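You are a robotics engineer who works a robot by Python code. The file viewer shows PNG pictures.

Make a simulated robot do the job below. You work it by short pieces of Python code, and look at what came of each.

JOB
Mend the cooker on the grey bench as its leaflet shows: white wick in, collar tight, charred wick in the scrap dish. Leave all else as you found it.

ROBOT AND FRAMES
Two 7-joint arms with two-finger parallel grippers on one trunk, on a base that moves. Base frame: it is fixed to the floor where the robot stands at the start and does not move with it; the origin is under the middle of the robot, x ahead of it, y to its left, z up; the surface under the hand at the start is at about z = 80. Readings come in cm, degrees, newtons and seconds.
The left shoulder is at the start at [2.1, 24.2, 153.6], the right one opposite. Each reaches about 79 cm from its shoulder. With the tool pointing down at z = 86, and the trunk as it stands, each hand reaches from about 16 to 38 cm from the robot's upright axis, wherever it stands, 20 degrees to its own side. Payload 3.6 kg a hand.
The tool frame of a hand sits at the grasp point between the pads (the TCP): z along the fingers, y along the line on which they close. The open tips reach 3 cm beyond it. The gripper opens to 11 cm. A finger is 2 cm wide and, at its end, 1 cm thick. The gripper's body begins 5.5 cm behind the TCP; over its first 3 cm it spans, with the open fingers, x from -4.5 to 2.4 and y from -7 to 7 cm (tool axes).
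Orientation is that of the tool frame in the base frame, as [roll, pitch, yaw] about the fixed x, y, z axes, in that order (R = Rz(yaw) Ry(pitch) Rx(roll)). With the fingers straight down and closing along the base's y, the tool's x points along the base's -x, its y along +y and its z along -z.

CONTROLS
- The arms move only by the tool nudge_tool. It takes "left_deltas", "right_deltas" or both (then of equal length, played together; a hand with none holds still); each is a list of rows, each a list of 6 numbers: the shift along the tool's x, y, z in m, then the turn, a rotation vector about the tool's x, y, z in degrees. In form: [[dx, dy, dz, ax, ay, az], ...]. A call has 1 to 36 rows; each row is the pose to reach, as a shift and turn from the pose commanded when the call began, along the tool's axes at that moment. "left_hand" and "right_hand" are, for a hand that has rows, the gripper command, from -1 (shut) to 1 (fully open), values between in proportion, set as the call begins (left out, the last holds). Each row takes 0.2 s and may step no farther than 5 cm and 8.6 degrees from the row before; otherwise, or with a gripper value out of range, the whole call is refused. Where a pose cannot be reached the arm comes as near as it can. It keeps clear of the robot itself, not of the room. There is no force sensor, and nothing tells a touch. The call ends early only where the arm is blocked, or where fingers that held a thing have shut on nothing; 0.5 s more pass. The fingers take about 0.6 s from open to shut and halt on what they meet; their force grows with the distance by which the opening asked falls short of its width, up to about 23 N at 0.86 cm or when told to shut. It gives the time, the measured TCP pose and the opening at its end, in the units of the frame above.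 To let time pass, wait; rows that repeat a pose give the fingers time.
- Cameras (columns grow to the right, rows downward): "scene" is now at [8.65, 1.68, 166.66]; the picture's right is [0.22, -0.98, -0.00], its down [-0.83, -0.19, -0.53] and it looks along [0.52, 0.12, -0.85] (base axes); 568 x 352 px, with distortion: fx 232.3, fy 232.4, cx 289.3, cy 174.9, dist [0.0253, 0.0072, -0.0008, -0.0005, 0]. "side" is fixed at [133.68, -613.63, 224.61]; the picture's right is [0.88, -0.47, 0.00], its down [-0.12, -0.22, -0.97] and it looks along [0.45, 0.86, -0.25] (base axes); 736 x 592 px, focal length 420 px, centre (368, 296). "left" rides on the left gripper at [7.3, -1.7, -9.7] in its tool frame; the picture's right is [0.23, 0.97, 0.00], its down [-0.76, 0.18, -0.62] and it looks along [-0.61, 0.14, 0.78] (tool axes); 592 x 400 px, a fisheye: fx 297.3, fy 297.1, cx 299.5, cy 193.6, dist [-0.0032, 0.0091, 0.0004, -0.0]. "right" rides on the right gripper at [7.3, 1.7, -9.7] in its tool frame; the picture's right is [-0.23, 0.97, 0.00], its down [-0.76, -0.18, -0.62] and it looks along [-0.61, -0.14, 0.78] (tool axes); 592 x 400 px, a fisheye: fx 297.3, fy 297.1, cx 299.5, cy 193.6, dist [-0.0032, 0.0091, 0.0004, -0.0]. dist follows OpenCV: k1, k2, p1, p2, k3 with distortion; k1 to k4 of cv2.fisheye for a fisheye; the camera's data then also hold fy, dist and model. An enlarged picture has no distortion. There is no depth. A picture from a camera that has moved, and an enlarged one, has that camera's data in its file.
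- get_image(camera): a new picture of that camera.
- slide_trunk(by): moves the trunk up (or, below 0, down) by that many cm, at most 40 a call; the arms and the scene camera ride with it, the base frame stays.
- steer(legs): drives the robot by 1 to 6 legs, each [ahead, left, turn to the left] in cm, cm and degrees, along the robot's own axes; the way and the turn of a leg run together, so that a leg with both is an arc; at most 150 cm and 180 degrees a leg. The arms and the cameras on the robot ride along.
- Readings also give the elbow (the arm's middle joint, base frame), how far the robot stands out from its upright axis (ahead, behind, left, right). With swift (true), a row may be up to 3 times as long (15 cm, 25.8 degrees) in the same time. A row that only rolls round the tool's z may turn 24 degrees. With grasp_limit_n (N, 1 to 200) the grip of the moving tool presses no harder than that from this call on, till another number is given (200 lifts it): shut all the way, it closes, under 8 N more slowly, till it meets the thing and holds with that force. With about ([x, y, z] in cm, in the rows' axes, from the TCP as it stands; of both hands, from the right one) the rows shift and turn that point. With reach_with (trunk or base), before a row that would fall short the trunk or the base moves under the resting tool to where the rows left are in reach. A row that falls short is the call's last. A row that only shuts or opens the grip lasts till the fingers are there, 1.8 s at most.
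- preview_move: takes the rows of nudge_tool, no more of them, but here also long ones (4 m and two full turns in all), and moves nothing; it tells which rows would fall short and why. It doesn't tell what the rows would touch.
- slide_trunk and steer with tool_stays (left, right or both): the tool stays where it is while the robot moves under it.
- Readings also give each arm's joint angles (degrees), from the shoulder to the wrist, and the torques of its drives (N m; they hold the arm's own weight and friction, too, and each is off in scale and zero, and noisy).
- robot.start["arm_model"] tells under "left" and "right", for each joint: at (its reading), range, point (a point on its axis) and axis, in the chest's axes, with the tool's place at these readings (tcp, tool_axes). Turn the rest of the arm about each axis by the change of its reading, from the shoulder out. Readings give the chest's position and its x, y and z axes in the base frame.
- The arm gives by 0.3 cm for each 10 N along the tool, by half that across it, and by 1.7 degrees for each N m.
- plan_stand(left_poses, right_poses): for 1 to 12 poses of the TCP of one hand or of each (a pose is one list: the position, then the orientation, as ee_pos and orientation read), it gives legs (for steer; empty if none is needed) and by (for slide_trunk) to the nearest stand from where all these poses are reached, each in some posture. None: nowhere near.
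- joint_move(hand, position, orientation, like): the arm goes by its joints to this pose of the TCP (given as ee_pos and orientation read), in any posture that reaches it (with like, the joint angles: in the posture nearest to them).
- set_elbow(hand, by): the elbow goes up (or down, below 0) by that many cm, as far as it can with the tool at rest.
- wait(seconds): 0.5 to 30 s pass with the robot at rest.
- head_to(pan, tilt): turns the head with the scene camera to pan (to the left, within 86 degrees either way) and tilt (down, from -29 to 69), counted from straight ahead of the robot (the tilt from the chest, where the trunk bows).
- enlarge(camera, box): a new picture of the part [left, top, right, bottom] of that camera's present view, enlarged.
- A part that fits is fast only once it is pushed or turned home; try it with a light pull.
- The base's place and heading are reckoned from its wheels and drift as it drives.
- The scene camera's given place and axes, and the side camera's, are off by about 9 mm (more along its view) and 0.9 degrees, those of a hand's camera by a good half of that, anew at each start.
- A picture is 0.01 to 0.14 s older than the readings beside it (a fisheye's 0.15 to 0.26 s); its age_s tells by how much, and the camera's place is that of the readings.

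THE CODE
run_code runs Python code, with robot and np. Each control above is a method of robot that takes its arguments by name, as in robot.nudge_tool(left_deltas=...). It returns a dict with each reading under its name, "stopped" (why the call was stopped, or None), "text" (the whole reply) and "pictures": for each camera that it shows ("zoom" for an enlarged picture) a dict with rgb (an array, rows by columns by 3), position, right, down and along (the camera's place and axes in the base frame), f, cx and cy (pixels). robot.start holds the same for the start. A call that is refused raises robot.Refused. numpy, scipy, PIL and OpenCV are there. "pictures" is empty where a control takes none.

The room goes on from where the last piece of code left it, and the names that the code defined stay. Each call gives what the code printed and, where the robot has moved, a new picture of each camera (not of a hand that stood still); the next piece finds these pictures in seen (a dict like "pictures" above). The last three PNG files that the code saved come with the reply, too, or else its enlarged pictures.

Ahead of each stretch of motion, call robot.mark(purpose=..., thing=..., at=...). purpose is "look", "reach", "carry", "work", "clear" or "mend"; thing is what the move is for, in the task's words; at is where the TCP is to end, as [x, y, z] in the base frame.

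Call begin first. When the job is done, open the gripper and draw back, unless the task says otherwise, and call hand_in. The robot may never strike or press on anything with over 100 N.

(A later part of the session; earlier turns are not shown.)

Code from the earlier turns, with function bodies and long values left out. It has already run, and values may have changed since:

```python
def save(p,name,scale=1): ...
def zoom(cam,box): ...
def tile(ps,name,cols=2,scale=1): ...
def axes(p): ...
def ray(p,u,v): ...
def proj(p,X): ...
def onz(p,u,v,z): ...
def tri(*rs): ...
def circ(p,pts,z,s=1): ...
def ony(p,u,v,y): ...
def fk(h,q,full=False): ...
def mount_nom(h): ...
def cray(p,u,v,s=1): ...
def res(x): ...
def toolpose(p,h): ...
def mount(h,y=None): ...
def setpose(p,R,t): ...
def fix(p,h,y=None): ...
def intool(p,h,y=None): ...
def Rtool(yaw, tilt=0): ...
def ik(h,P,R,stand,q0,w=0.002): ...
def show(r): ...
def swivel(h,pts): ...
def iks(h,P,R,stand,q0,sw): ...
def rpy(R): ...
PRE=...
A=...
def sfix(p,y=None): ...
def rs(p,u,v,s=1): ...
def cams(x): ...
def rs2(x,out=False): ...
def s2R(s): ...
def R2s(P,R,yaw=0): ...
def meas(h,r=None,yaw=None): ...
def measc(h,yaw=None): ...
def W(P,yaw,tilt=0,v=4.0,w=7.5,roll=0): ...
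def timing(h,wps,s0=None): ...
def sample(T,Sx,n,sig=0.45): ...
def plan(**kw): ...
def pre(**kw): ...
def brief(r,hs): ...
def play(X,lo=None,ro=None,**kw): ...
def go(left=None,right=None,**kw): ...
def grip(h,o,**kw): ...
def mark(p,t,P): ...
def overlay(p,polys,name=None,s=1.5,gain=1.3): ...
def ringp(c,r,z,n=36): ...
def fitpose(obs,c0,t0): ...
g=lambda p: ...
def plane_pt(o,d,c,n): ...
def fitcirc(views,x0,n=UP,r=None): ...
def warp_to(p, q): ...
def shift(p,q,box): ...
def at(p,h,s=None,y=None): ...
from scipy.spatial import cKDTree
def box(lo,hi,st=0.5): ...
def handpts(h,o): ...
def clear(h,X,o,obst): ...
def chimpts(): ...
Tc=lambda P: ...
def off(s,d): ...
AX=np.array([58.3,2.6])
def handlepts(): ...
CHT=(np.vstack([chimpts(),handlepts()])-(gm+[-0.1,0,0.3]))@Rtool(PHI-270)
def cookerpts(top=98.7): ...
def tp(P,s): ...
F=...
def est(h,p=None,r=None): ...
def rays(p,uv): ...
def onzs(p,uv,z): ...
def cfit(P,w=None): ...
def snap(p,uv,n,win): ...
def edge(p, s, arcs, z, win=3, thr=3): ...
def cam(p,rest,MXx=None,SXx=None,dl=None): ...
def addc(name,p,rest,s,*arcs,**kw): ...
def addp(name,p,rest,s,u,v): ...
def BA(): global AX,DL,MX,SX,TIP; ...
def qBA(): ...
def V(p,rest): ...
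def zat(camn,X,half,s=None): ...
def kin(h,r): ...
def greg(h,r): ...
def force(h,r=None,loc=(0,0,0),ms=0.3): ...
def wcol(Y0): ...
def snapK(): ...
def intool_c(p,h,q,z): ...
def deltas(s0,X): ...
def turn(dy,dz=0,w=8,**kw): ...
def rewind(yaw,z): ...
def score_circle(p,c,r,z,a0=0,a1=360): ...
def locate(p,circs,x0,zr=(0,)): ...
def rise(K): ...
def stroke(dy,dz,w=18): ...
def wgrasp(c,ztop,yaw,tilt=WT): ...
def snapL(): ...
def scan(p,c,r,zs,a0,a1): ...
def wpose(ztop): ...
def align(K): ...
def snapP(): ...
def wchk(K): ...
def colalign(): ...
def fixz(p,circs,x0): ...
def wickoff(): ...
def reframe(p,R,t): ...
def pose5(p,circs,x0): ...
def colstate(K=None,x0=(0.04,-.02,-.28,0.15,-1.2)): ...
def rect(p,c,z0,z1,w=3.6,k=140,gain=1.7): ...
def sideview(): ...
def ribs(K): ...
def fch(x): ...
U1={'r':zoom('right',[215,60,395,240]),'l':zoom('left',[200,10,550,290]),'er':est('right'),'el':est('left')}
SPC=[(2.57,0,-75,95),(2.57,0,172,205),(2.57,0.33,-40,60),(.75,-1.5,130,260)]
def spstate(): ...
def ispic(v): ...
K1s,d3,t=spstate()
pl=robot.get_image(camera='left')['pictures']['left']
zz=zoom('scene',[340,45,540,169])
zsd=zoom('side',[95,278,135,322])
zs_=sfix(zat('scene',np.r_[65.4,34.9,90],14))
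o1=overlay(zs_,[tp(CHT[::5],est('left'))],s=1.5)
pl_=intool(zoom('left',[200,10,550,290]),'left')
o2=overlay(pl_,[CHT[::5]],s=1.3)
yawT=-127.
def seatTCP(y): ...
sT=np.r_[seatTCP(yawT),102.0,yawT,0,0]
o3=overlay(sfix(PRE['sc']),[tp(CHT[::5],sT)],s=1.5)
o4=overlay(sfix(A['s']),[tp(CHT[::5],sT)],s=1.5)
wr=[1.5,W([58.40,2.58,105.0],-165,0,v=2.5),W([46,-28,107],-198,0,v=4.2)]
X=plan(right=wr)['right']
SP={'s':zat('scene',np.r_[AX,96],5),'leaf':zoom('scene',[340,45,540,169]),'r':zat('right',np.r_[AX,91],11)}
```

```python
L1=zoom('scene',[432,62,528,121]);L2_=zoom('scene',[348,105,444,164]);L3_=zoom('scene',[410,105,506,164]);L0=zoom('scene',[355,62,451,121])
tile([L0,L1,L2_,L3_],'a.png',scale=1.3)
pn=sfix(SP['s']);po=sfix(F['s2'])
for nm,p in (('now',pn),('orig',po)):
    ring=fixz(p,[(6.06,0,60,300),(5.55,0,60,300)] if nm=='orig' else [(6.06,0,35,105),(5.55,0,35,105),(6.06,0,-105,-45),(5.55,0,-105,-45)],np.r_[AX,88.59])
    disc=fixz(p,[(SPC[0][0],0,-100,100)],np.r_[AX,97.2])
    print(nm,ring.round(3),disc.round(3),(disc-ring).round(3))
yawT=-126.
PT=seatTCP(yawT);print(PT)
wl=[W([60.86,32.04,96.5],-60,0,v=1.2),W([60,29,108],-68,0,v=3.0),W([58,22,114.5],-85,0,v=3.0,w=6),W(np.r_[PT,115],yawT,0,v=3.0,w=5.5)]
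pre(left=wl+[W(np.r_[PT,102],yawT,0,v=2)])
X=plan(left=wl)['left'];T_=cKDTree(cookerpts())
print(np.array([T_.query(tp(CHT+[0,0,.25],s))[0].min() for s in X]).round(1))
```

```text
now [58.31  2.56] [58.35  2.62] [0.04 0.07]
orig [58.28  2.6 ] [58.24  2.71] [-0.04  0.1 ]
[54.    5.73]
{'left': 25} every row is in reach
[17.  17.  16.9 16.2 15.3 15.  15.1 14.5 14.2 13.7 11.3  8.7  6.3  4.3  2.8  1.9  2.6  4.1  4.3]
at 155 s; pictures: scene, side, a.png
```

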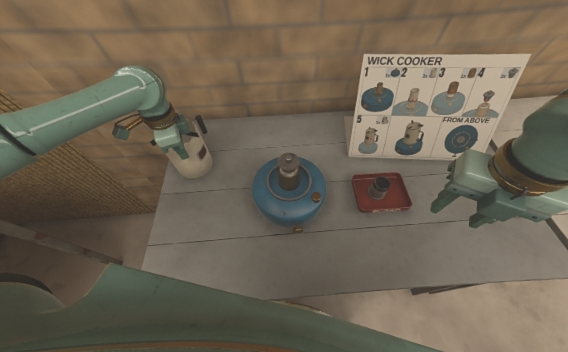

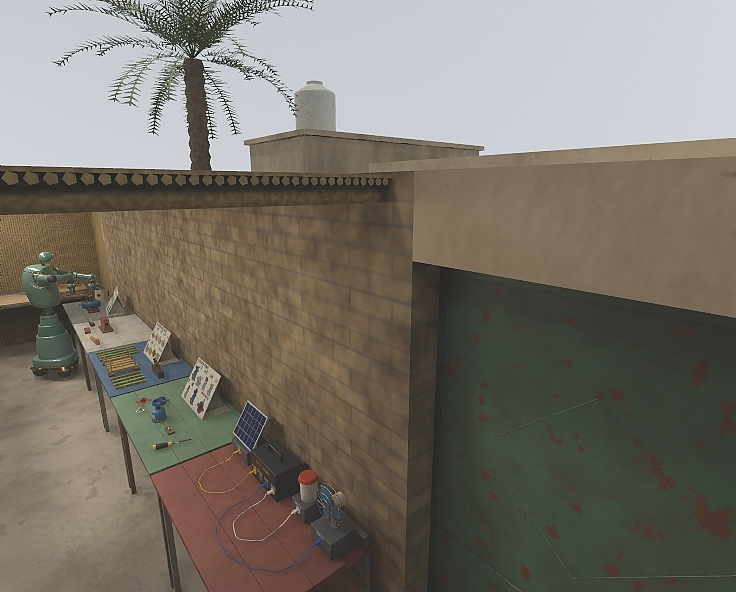

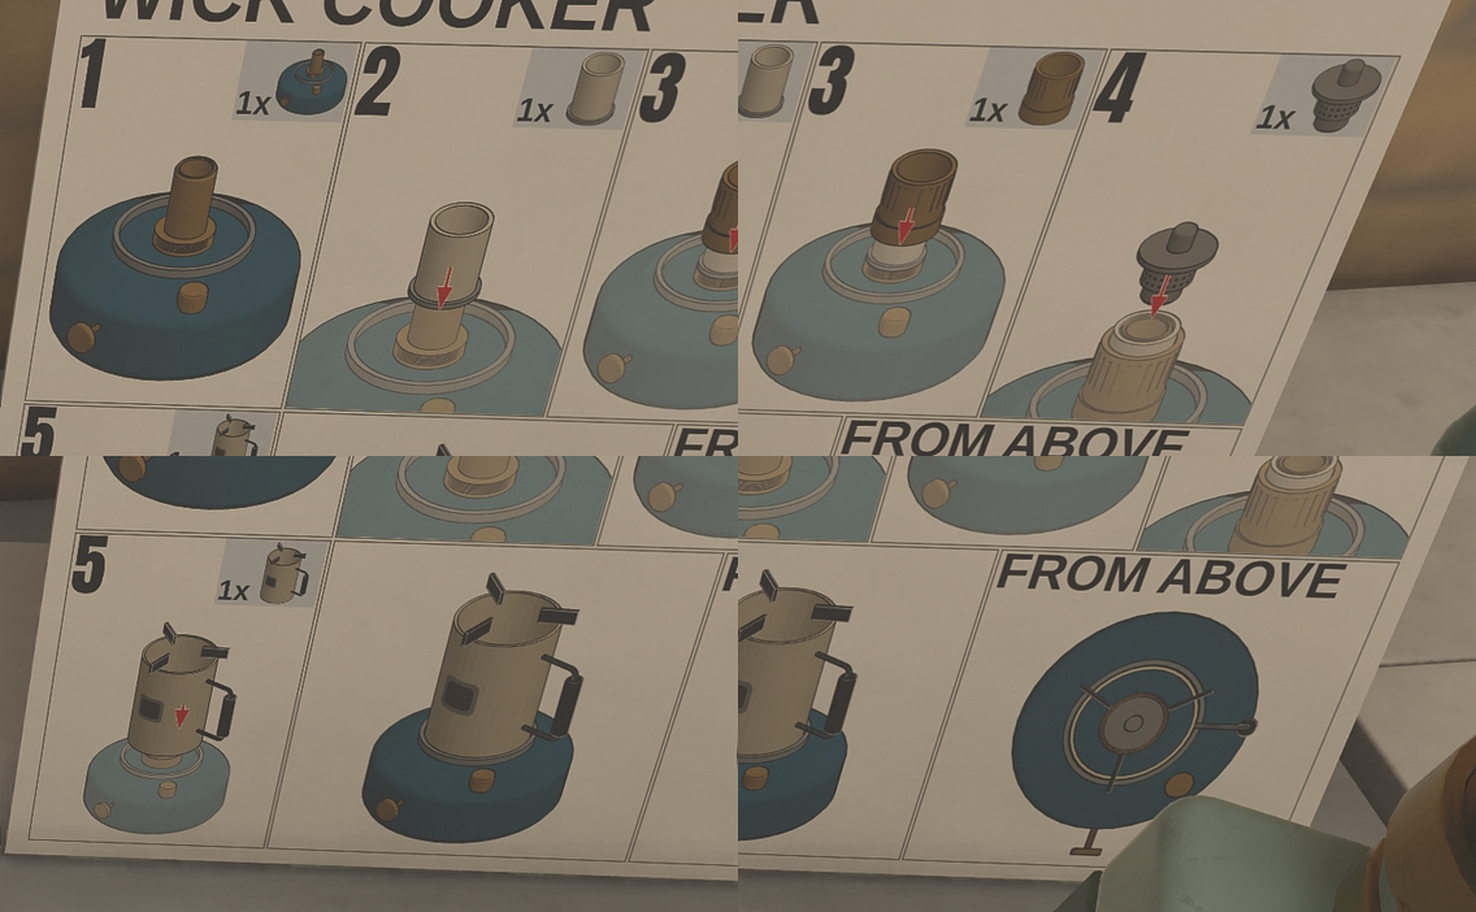

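```python
wl=[W([60.86,32.04,96.5],-60,0,v=1.2),W([60,29,108.5],-68,0,v=3.0),W([58,22,115.3],-85,0,v=3.0,w=6),W(np.r_[PT+[.25,1.0],115.6],yawT+2.5,0,v=3.0,w=5.5),W(np.r_[PT,114.3],yawT,0,v=1.0,w=2)]
pre(left=wl)
mark('carry','chimney',np.r_[PT,114.3])
r=go(left=wl)
print(force('left').round(2),est('left').round(2))
def chpics():
    return {'l':zoom('left',[200,10,550,290]),'l2':zoom('left',[260,0,460,200]),'s':zat('scene',np.r_[AX,95],13),'s2':zoom('scene',[255,160,325,203]),'r':zat('right',np.r_[AX,90],9),'est':est('left')}
Z0=chpics()
tile([overlay(intool(Z0['l'],'left'),[CHT[::5]],s=1),overlay(intool(U1['l'],'left'),[CHT[::5]],s=1),overlay(sfix(Z0['s']),[tp(CHT[::5],Z0['est'])],s=1),Z0['r']],'a.png')
```

```text
{'left': 20} every row is in reach
t 159.1 stopped None chest [16.69, -3.26, 127.42] []
  left cmd [  54.      5.73  114.3  -126.      0.      0.  ] 
   read-cmd [ 0.07 -0.06 -0.06  0.2   0.2  -0.4 ] cam-cmd [ 0.02 -0.05 -0.22  0.35  0.29 -0.23] open 0.31 
   q [88.7, 33.2, -71.6, 115.1, 142.0, -134.1, 10.1] tq [12.47, -0.61, 8.63, 0.24, -0.2, 0.03, 0.07] elb [49.24, 33.08, 125.22]
[-1.14 -0.78  1.85 -0.09 -0.46  0.06] [  54.      5.74  114.18 -125.73    0.25   -0.31]
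at 159 s; pictures: scene, left, side, a.png
```

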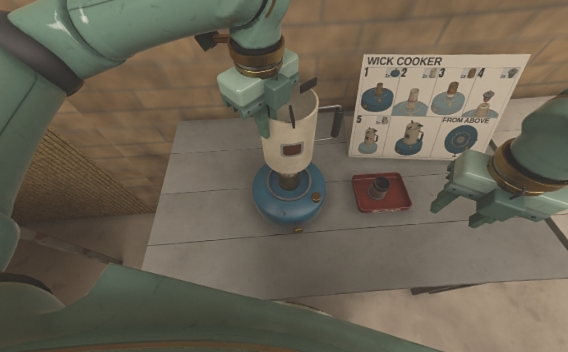

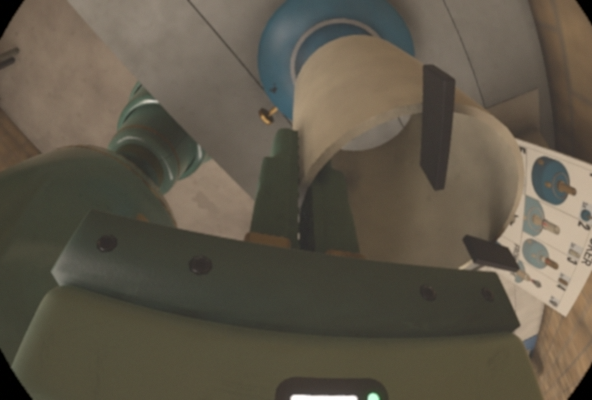

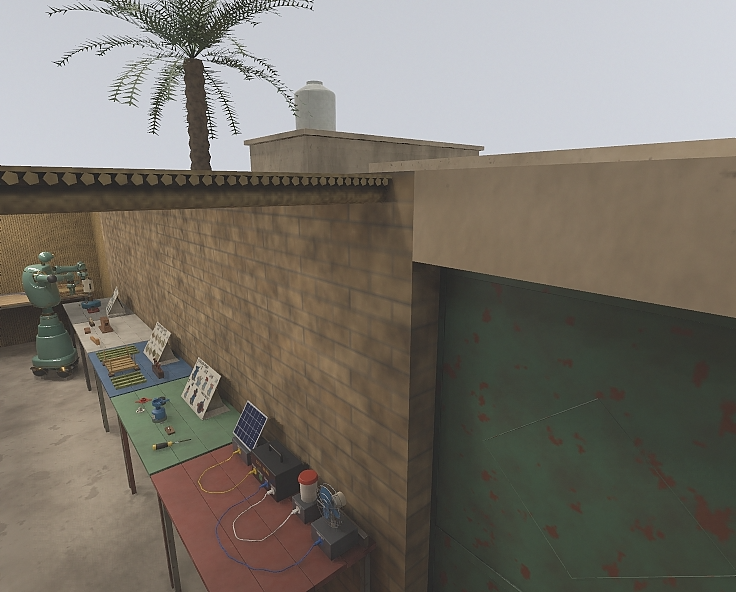

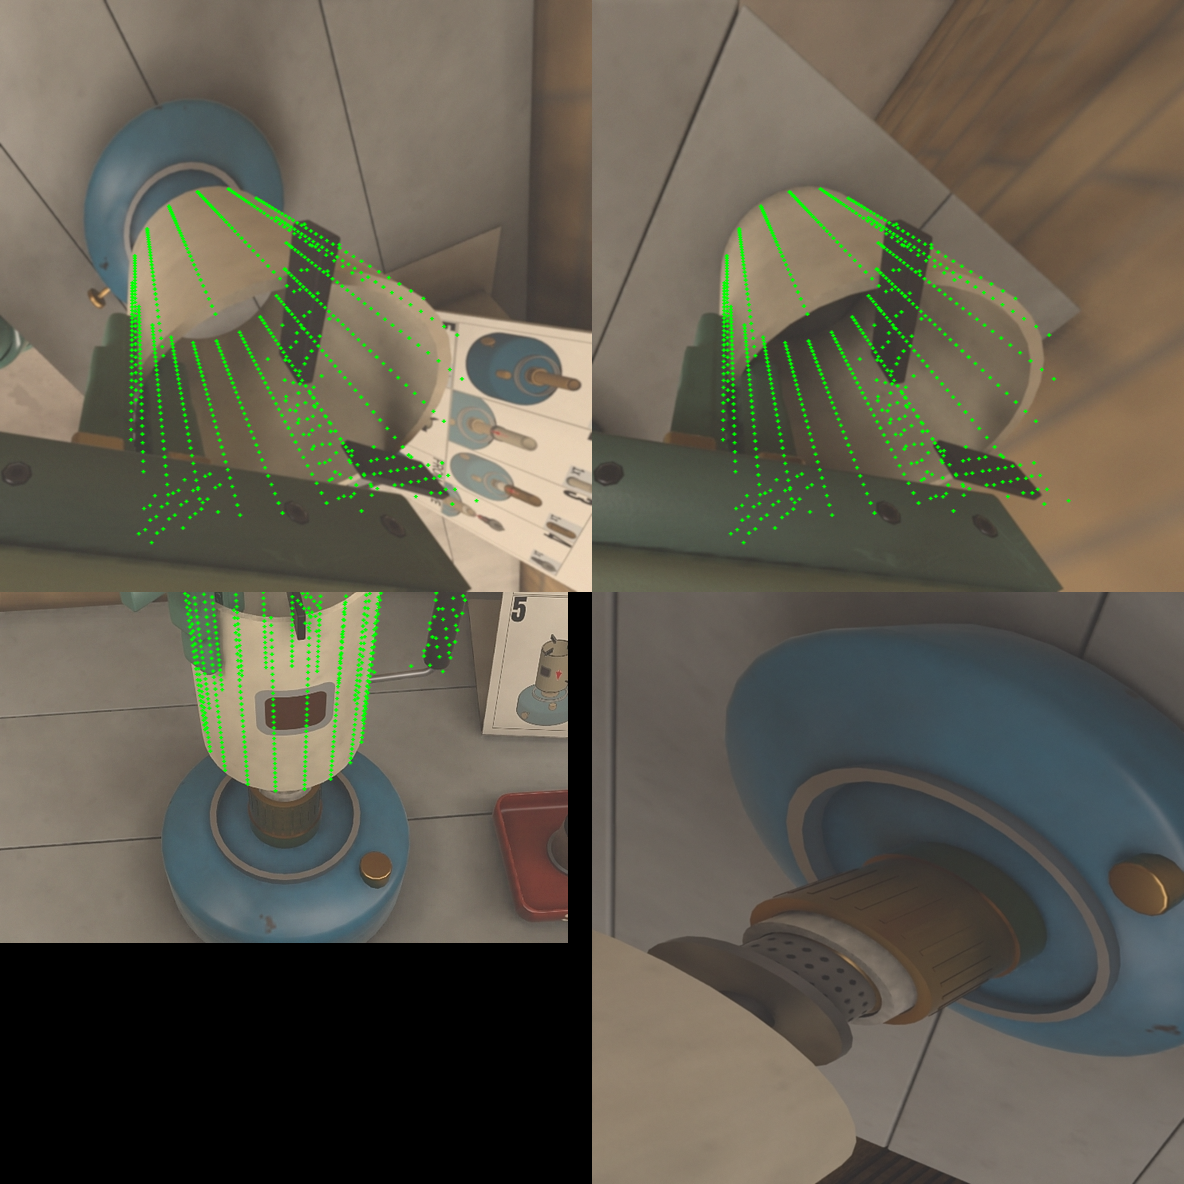

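```python
p=intool(Z0['l2'],'left')
cb=fixz(p,[(5.49,0,-75,20)],[0,5.3,14.2]);print('bottom in tool',cb)
cb3=locate(p,[(5.49,0,-75,20),(5.12,0,125,195)],[0,5.3,14.2],(-.1,0,.1));print(cb3)
rg=fixz(p,[(6.06,0,-90,30),(5.55,0,-90,30)],[0,5.3,Z0['est'][2]-88.59]);print('ring in tool',rg, tp(np.r_[rg,Z0['est'][2]-88.59],Z0['est']))
zsb=sfix(zat('scene',np.r_[AX,95],8))
zb=Z0['est'][2]-14.2
cs=fixz(zsb,[(5.49,0,110,250)],np.r_[AX,zb]);rs=fixz(zsb,[(6.06,0,60,300),(5.55,0,60,300)],np.r_[AX,88.59]);print('scene',cs,rs,locate(zsb,[(5.49,0,100,260)],np.r_[AX,zb],(-.1,0,.1)))
print('bottom world from tool',tp(np.r_[cb,14.2],Z0['est']))
tile([overlay(p,[ringp(cb,5.49,14.2,60),ringp(cb,5.12,14.2,60),ringp(rg,6.06,Z0['est'][2]-88.59,60)],s=1.3,gain=1.1),overlay(zsb,[ringp(cs,5.49,zb,60),ringp(rs,5.55,88.59,60),ringp(rs,6.06,88.59,60)],s=1.3,gain=1.1)],'a.png')
```

```text
bottom in tool [-0.03  5.26]
[-0.03  5.26 14.19]
ring in tool [-0.21  5.27] [57.98  2.48 88.56]
scene [58.47  2.74] [58.31  2.58] [ 58.37   2.72 100.14]
bottom world from tool [58.15  2.64 99.95]
at 159 s; pictures: a.png
```

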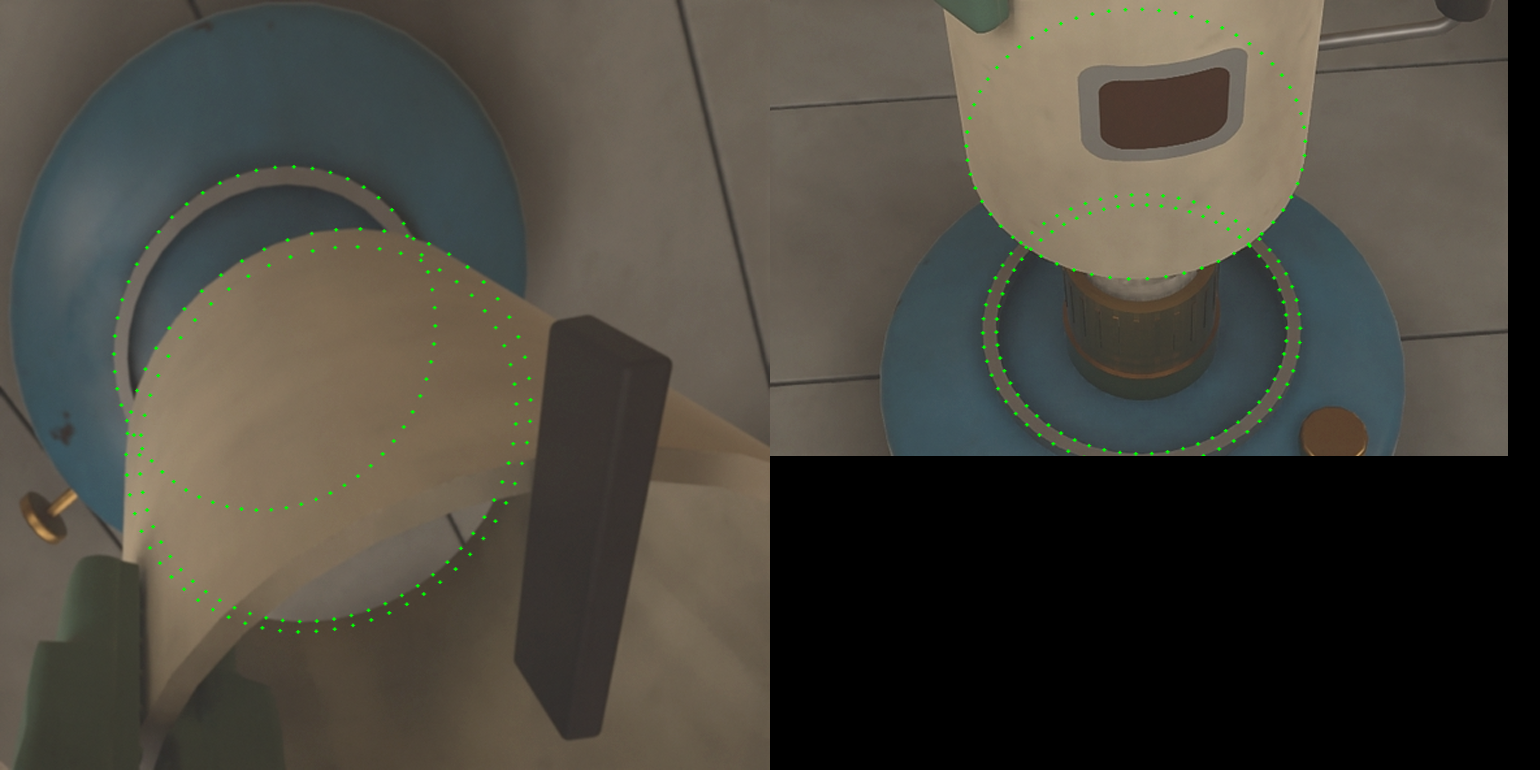

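```python
P1_=PT+[-0.08,-0.14]
mark('carry','chimney',np.r_[P1_,103.25])
r=go(left=[W(np.r_[P1_,104.2],yawT,0,v=2.2),W(np.r_[P1_,103.25],yawT,0,v=0.5)])
print(force('left').round(2),est('left').round(2))
def chstate():
    Z={'l2':zoom('left',[260,0,460,200]),'s':zoom('scene',[257,166,321,206]),'r':zat('right',np.r_[AX,89],8),'est':est('left')}
    zb=Z['est'][2]-14.12;p=intool(Z['l2'],'left')
    cb=fixz(p,[(5.49,0,-70,15)],[-.03,5.26,14.2]);zr_=14.2+zb-88.59
    rg=fixz(p,[(6.06,0,-80,20)],[-.03,5.26,zr_])
    print('zb',round(zb,2),'left: bottom',cb,'ring',rg,'chim-ring world',(s2R(Z['est'])@np.r_[cb-rg,0])[:2])
    s_=sfix(Z['s']);cs=fixz(s_,[(5.49,0,105,255)],np.r_[AX,zb]);rs=fixz(s_,[(6.06,0,100,260)],np.r_[AX,88.59]);print('scene',cs,rs,cs-rs)
    return Z
Z1=chstate()
tile([Z1['l2'],Z1['r'],Z1['s'],A['s2']],'a.png',scale=1.3)
```

```text
t 160.9 stopped None chest [16.76, -3.16, 127.26] []
  left cmd [  53.92    5.59  103.25 -126.      0.      0.  ] 
   read-cmd [-0.    0.05 -0.06  0.2   0.2  -0.4 ] cam-cmd [-0.03  0.07  0.    0.32  0.25 -0.26] open 0.31 
   q [69.0, 32.7, -69.7, 115.8, 120.9, -131.2, 4.0] tq [12.12, 0.16, 8.67, 2.97, -0.13, 0.03, 0.03] elb [47.23, 32.9, 116.22]
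[-1.31  2.15  3.18 -0.54 -0.42  0.02] [  53.86    5.71  103.24 -125.74    0.22   -0.33]
zb 89.12 left: bottom [-0.03  5.25] ring [0.03 5.3 ] chim-ring world [-0.07 -0.03]
scene [58.22  2.58] [58.29  2.57] [-0.08  0.01]
at 161 s; pictures: scene, left, side, a.png
```

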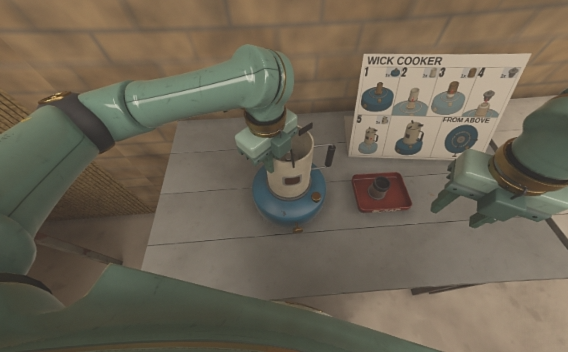

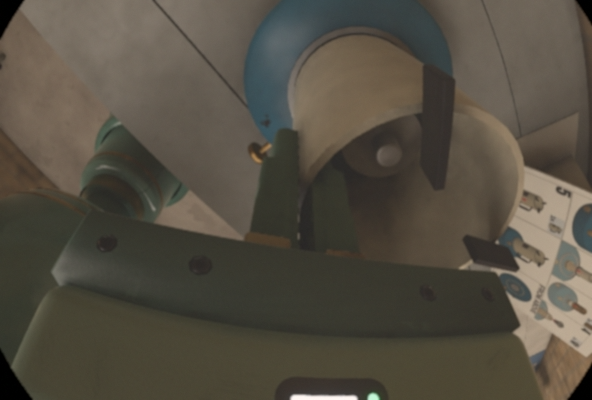

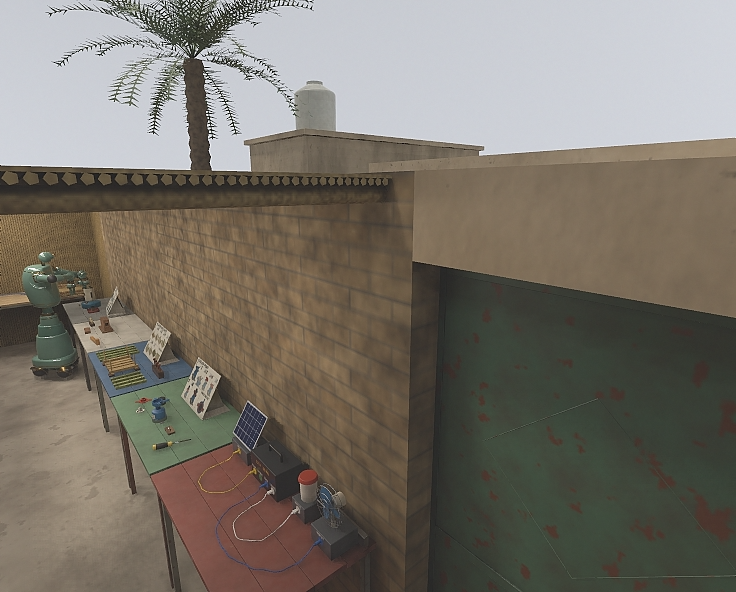

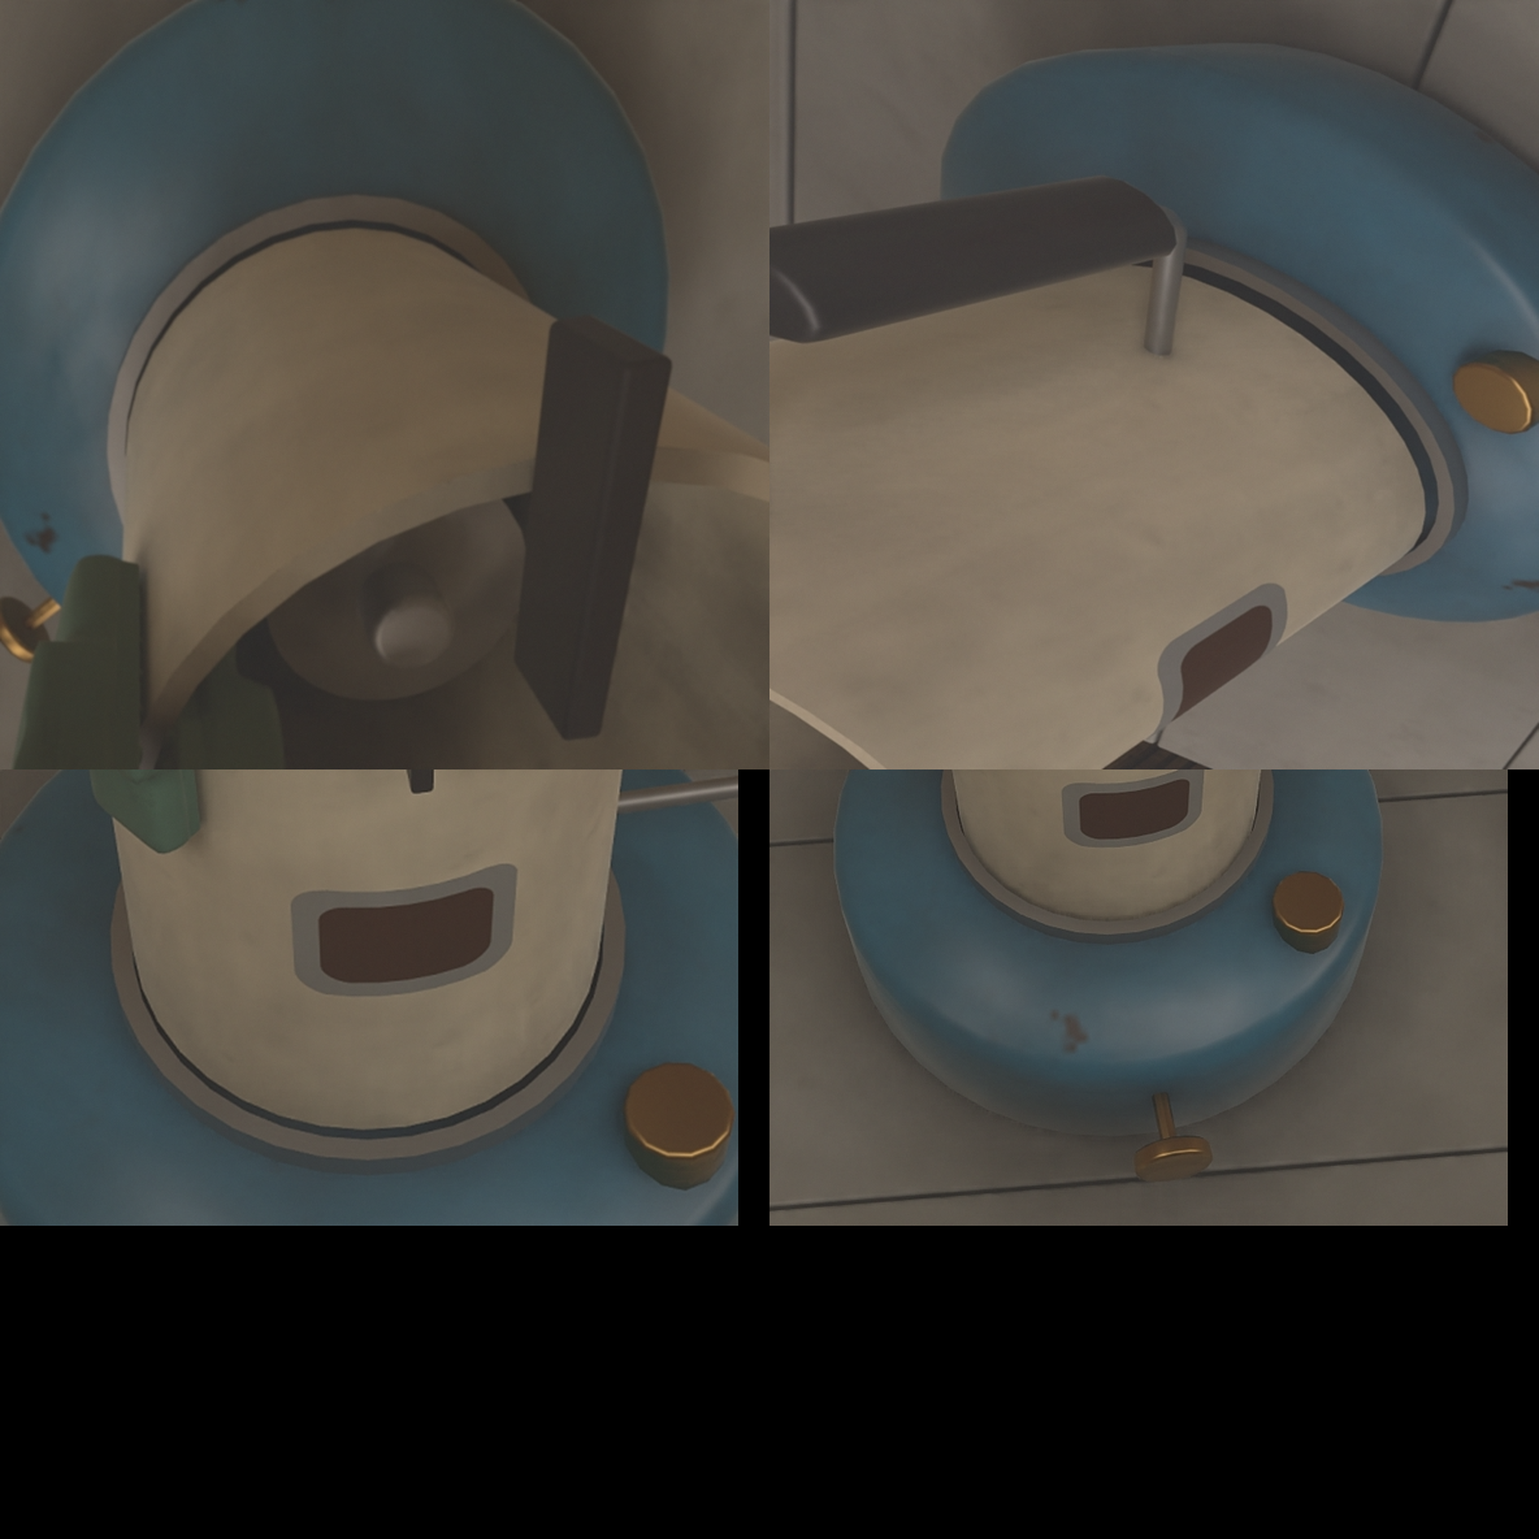

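```python
P2_=P1_+[0.07,0.01]
mark('carry','chimney',np.r_[P2_,102.25])
r=go(left=[W(np.r_[P2_,103.0],yawT,0,v=0.2),W(np.r_[P2_,102.25],yawT,0,v=0.25)])
print(force('left').round(2),force('left',loc=(0,5.3,14.2)).round(2),est('left').round(2))
Z2=chstate()
tile([Z2['l2'],Z2['r'],Z2['s'],Z1['s']],'a.png',scale=1.3)
```

```text
t 162.3 stopped None chest [16.78, -3.17, 127.26] []
  left cmd [  53.99    5.6   102.25 -126.      0.      0.  ] 
   read-cmd [ 0.07  0.01 -0.11  0.2   0.2  -0.4 ] cam-cmd [ 0.01  0.1  -0.09  0.28  0.21 -0.32] open 0.31 
   q [67.3, 32.5, -69.5, 115.0, 118.7, -130.6, 2.6] tq [11.71, 0.17, 9.02, 3.42, -0.16, 0.05, -0.04] elb [47.05, 32.88, 115.29]
[-1.4   2.61  3.39 -0.76 -0.51 -0.04] [-0.8   1.39  3.58 -0.63 -0.36 -0.08] [  53.99    5.72  102.16 -125.76    0.2    -0.36]
zb 88.04 left: bottom [-0.08  5.38] ring [-0.03  5.17] chim-ring world [ 0.14 -0.16]
scene [58.5   2.69] [58.3   2.57] [0.2  0.12]
at 162 s; pictures: scene, left, side, a.png
```

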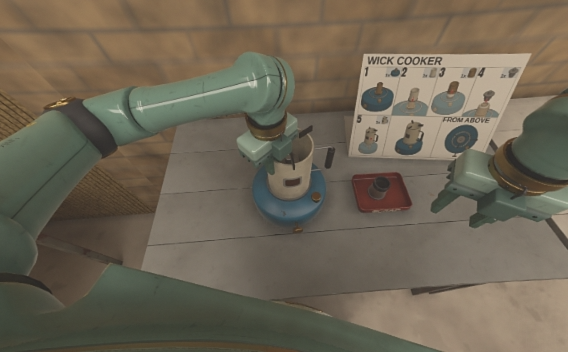

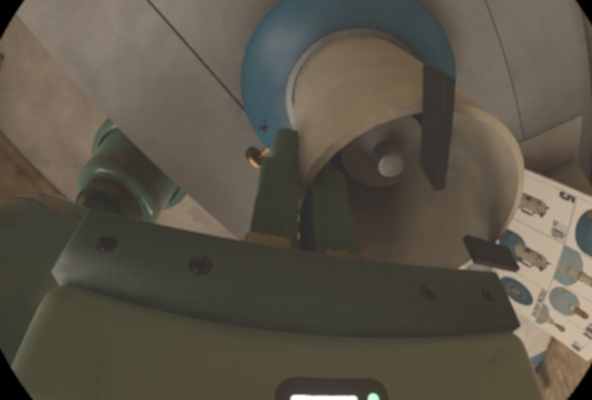

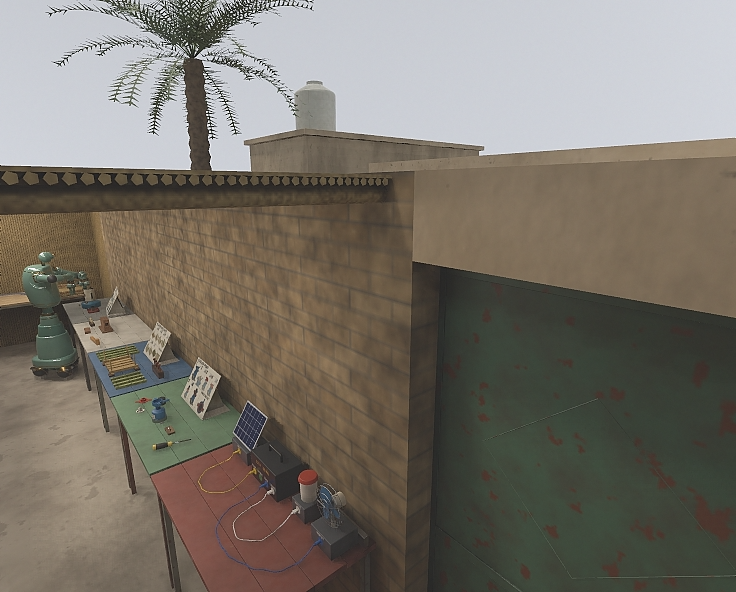

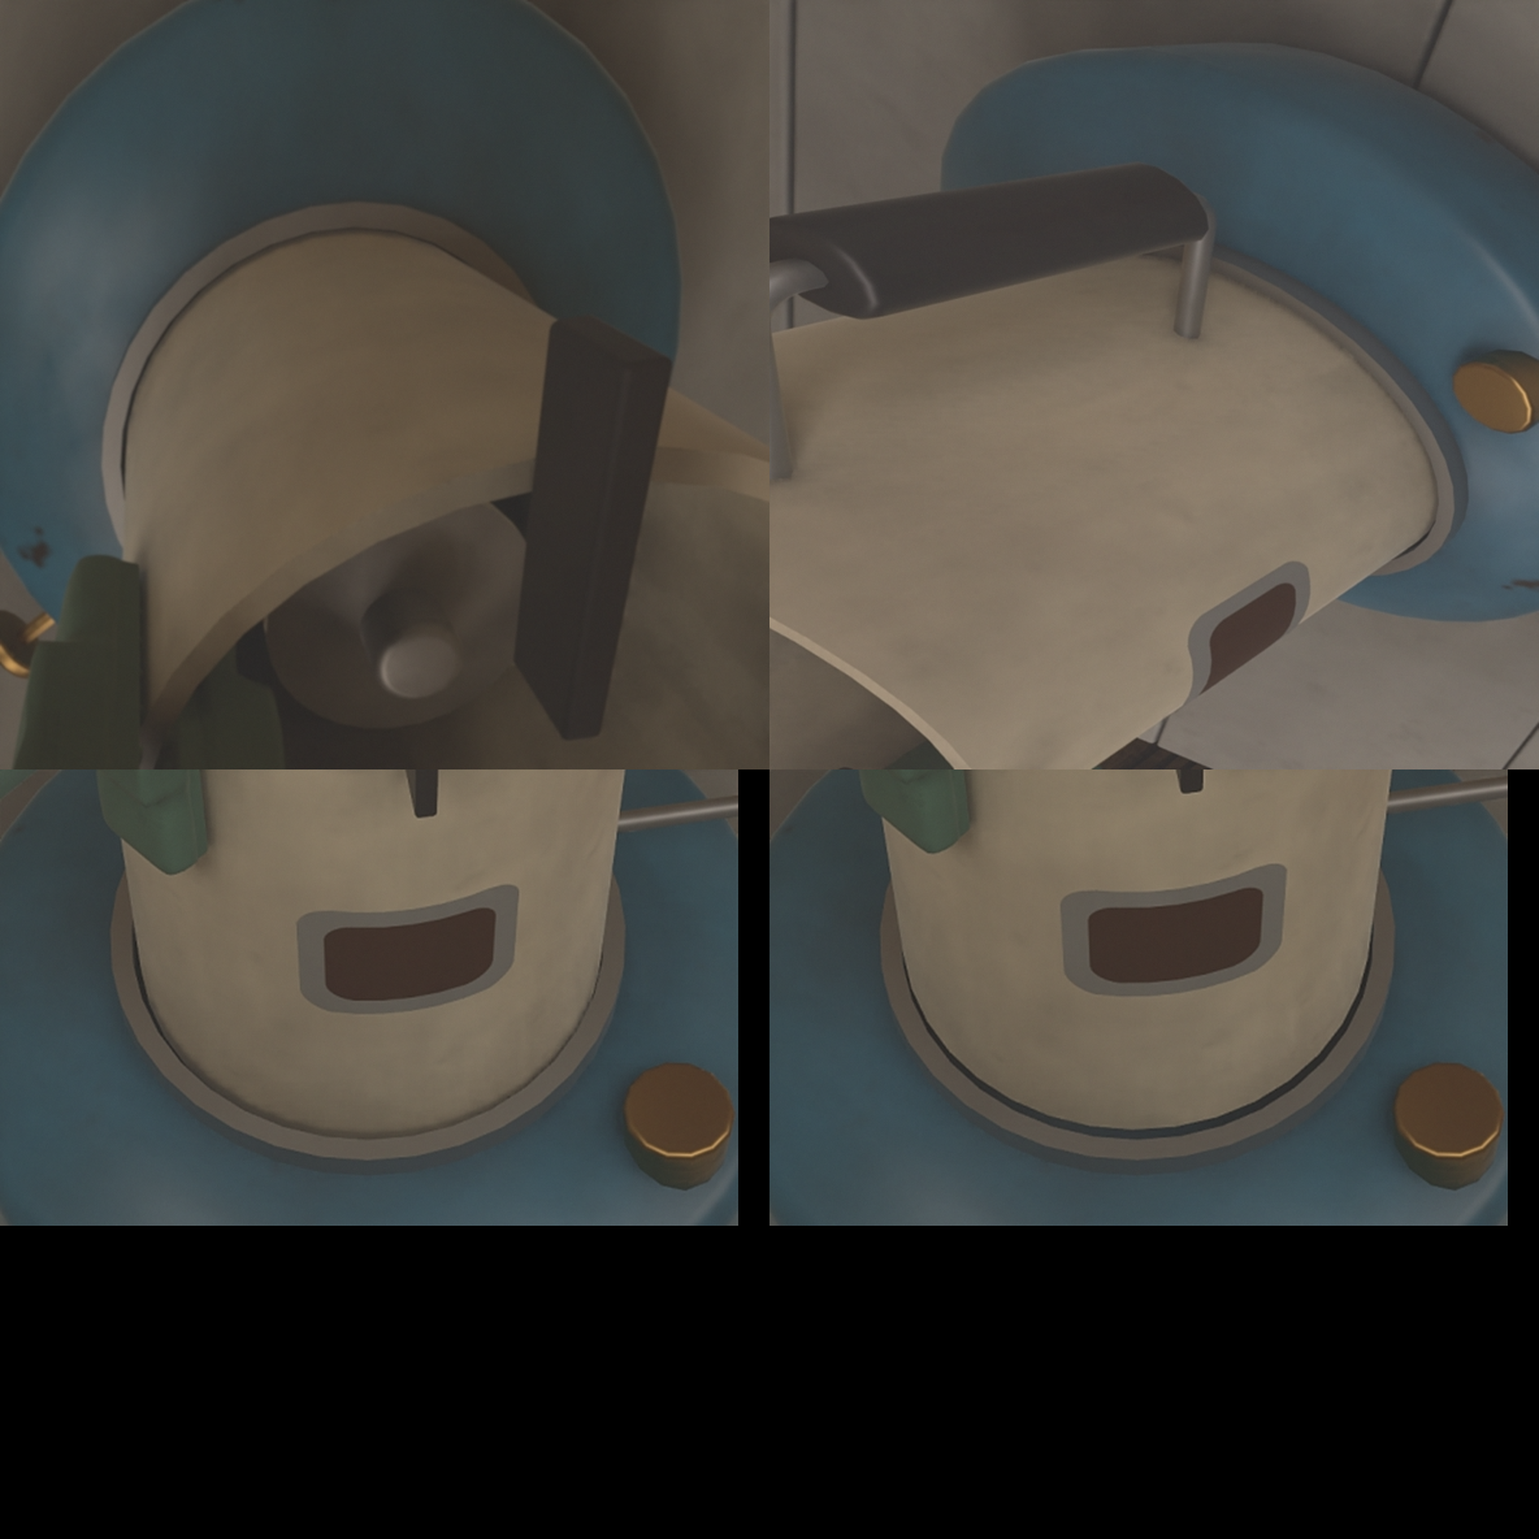

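```python
P3_=P2_+[-0.04,0.04]
mark('work','chimney',np.r_[P3_,101.5])
r=go(left=[W(np.r_[P3_,101.5],yawT,0,v=0.2)])
print(force('left').round(2),force('left',loc=(0,5.3,14.2)).round(2),est('left').round(2))
Z3=chstate()
c1=zoom('scene',[245,120,345,182]);c2=zoom('scene',[243,178,343,240])
tile([c1,A['s'],c2,A['s2']],'a.png',scale=1.3)
tile([Z3['l2'],Z3['r']],'b.png',scale=1.3)
```

```text
t 163.8 stopped None chest [16.62, -3.23, 127.25] []
  left cmd [  53.95    5.64  101.5  -126.      0.      0.  ] 
   read-cmd [-0.06  0.02  0.38  0.1   0.2   0.1 ] cam-cmd [-0.03  0.01  0.39  0.27  0.23  0.05] open 0.3 
   q [66.5, 32.7, -69.3, 115.3, 117.6, -130.2, 2.1] tq [9.19, 1.07, 5.62, 0.31, -0.68, -0.28, -0.06] elb [46.38, 33.07, 114.98]
[ 5.39  0.63 -9.86 -0.35  0.23 -0.07] [ 5.08 -0.17 -9.78 -0.47  0.47 -0.22] [  53.86    5.72  101.9  -125.82    0.22    0.07]
zb 87.78 left: bottom [-0.02  5.31] ring [0.01 5.24] chim-ring world [ 0.03 -0.07]
scene [58.11  2.45] [58.3   2.56] [-0.18 -0.12]
at 164 s; pictures: scene, side, a.png, b.png
```

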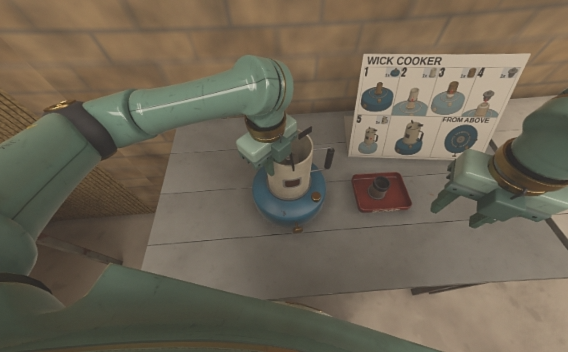

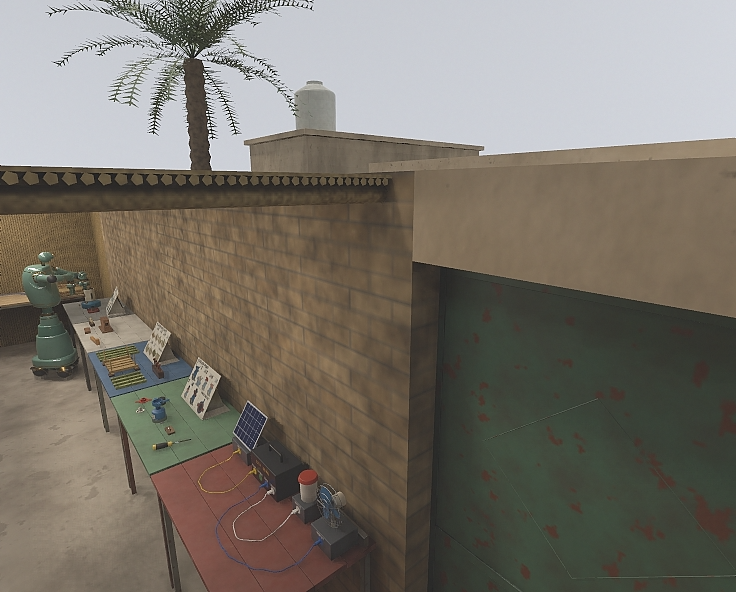

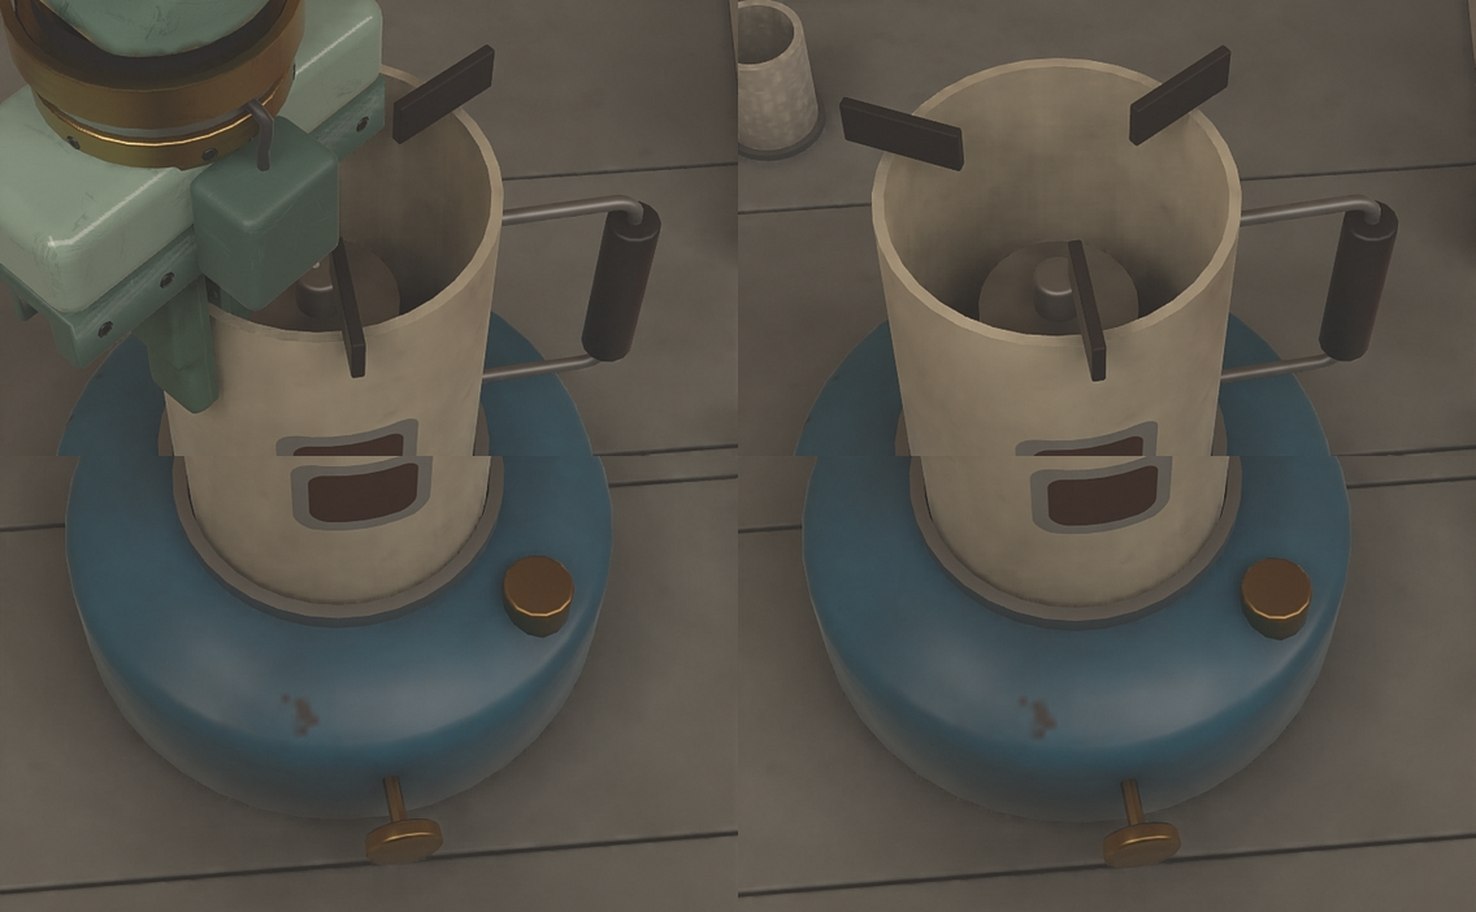

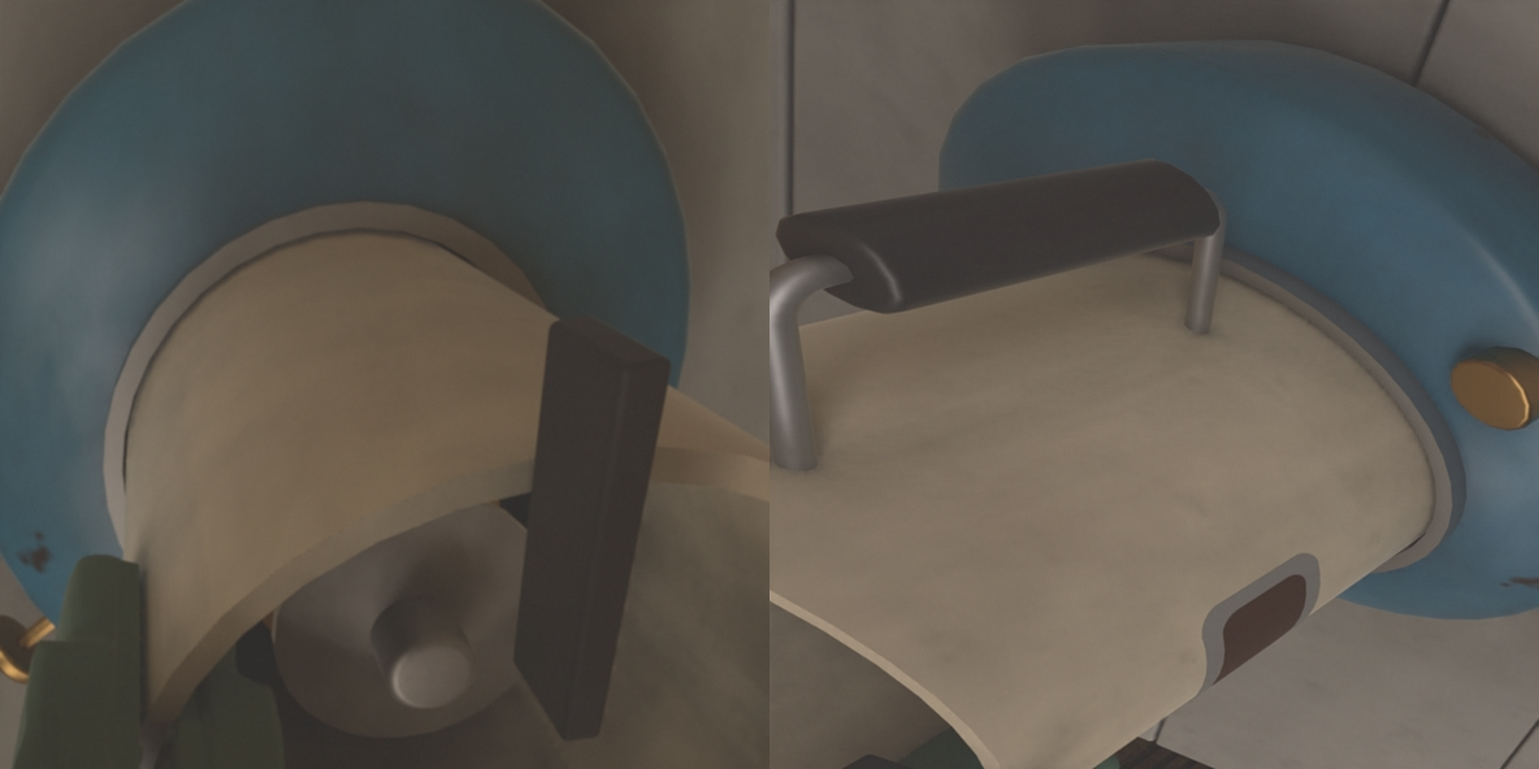

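```python
OB=np.vstack([tp(CHT,est('left')),cookerpts()])
w1=[W(np.r_[P3_,101.95],yawT,0,v=0.2),W(np.r_[P3_,109.5],yawT,0,v=2.2),W([44,24,111],-105,0,v=4.0)]
pre(left=w1)
X=plan(left=w1)['left'];print(X[:,2].round(2));print(clear('left',X,3.8,OB).round(1))
mark('clear','chimney',[44,24,111])
r=go(left=w1,lo=3.8)
c1=zoom('scene',[245,120,345,182]);c2=zoom('scene',[243,178,343,240])
tile([c1,A['s'],c2,A['s2']],'a.png',scale=1.3)
d1=zat('scene',[62.5,-23.2,83],8);d2=zoom('side',[70,275,130,323]);d3_=zat('right',np.r_[AX,89],8)
tile([d1,A['sd'],d2,d3_],'b.png')
```

```text
{'left': 13} left hand would fall short: row 13 (row 13: joint 4 at its end (1 is at the shoulder); short by 1.0 cm and 1.0 degrees; the last pose is in reach with the trunk moved by 5.0 cm; with reach_with the robot looks for a place from which the rows are in reach)
[101.55 101.72 102.09 103.66 105.79 107.92 109.43 109.85 110.13 110.41 110.69 110.93 111.  ]
[ 1.1  1.1  1.2  1.4  1.4  1.5  2.8  4.   6.6 10.2 13.9 17.3 18.2]
t 167.1 stopped None chest [16.77, -3.27, 127.17] []
  left cmd [  44.   24.  111. -105.    0.    0.] 
   read-cmd [ 0.65 -0.98 -0.21 -0.7  -0.   -0.3 ] cam-cmd [ 0.64 -0.92 -0.14 -0.58  0.07 -0.28] open 3.8 
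   q [76.2, 75.3, -62.9, 143.8, 137.8, -123.3, 9.8] tq [6.6, 1.14, 5.52, -0.92, 0.1, -0.04, 0.06] elb [33.27, 49.24, 124.86]
at 167 s; pictures: scene, left, side, a.png, b.png
```

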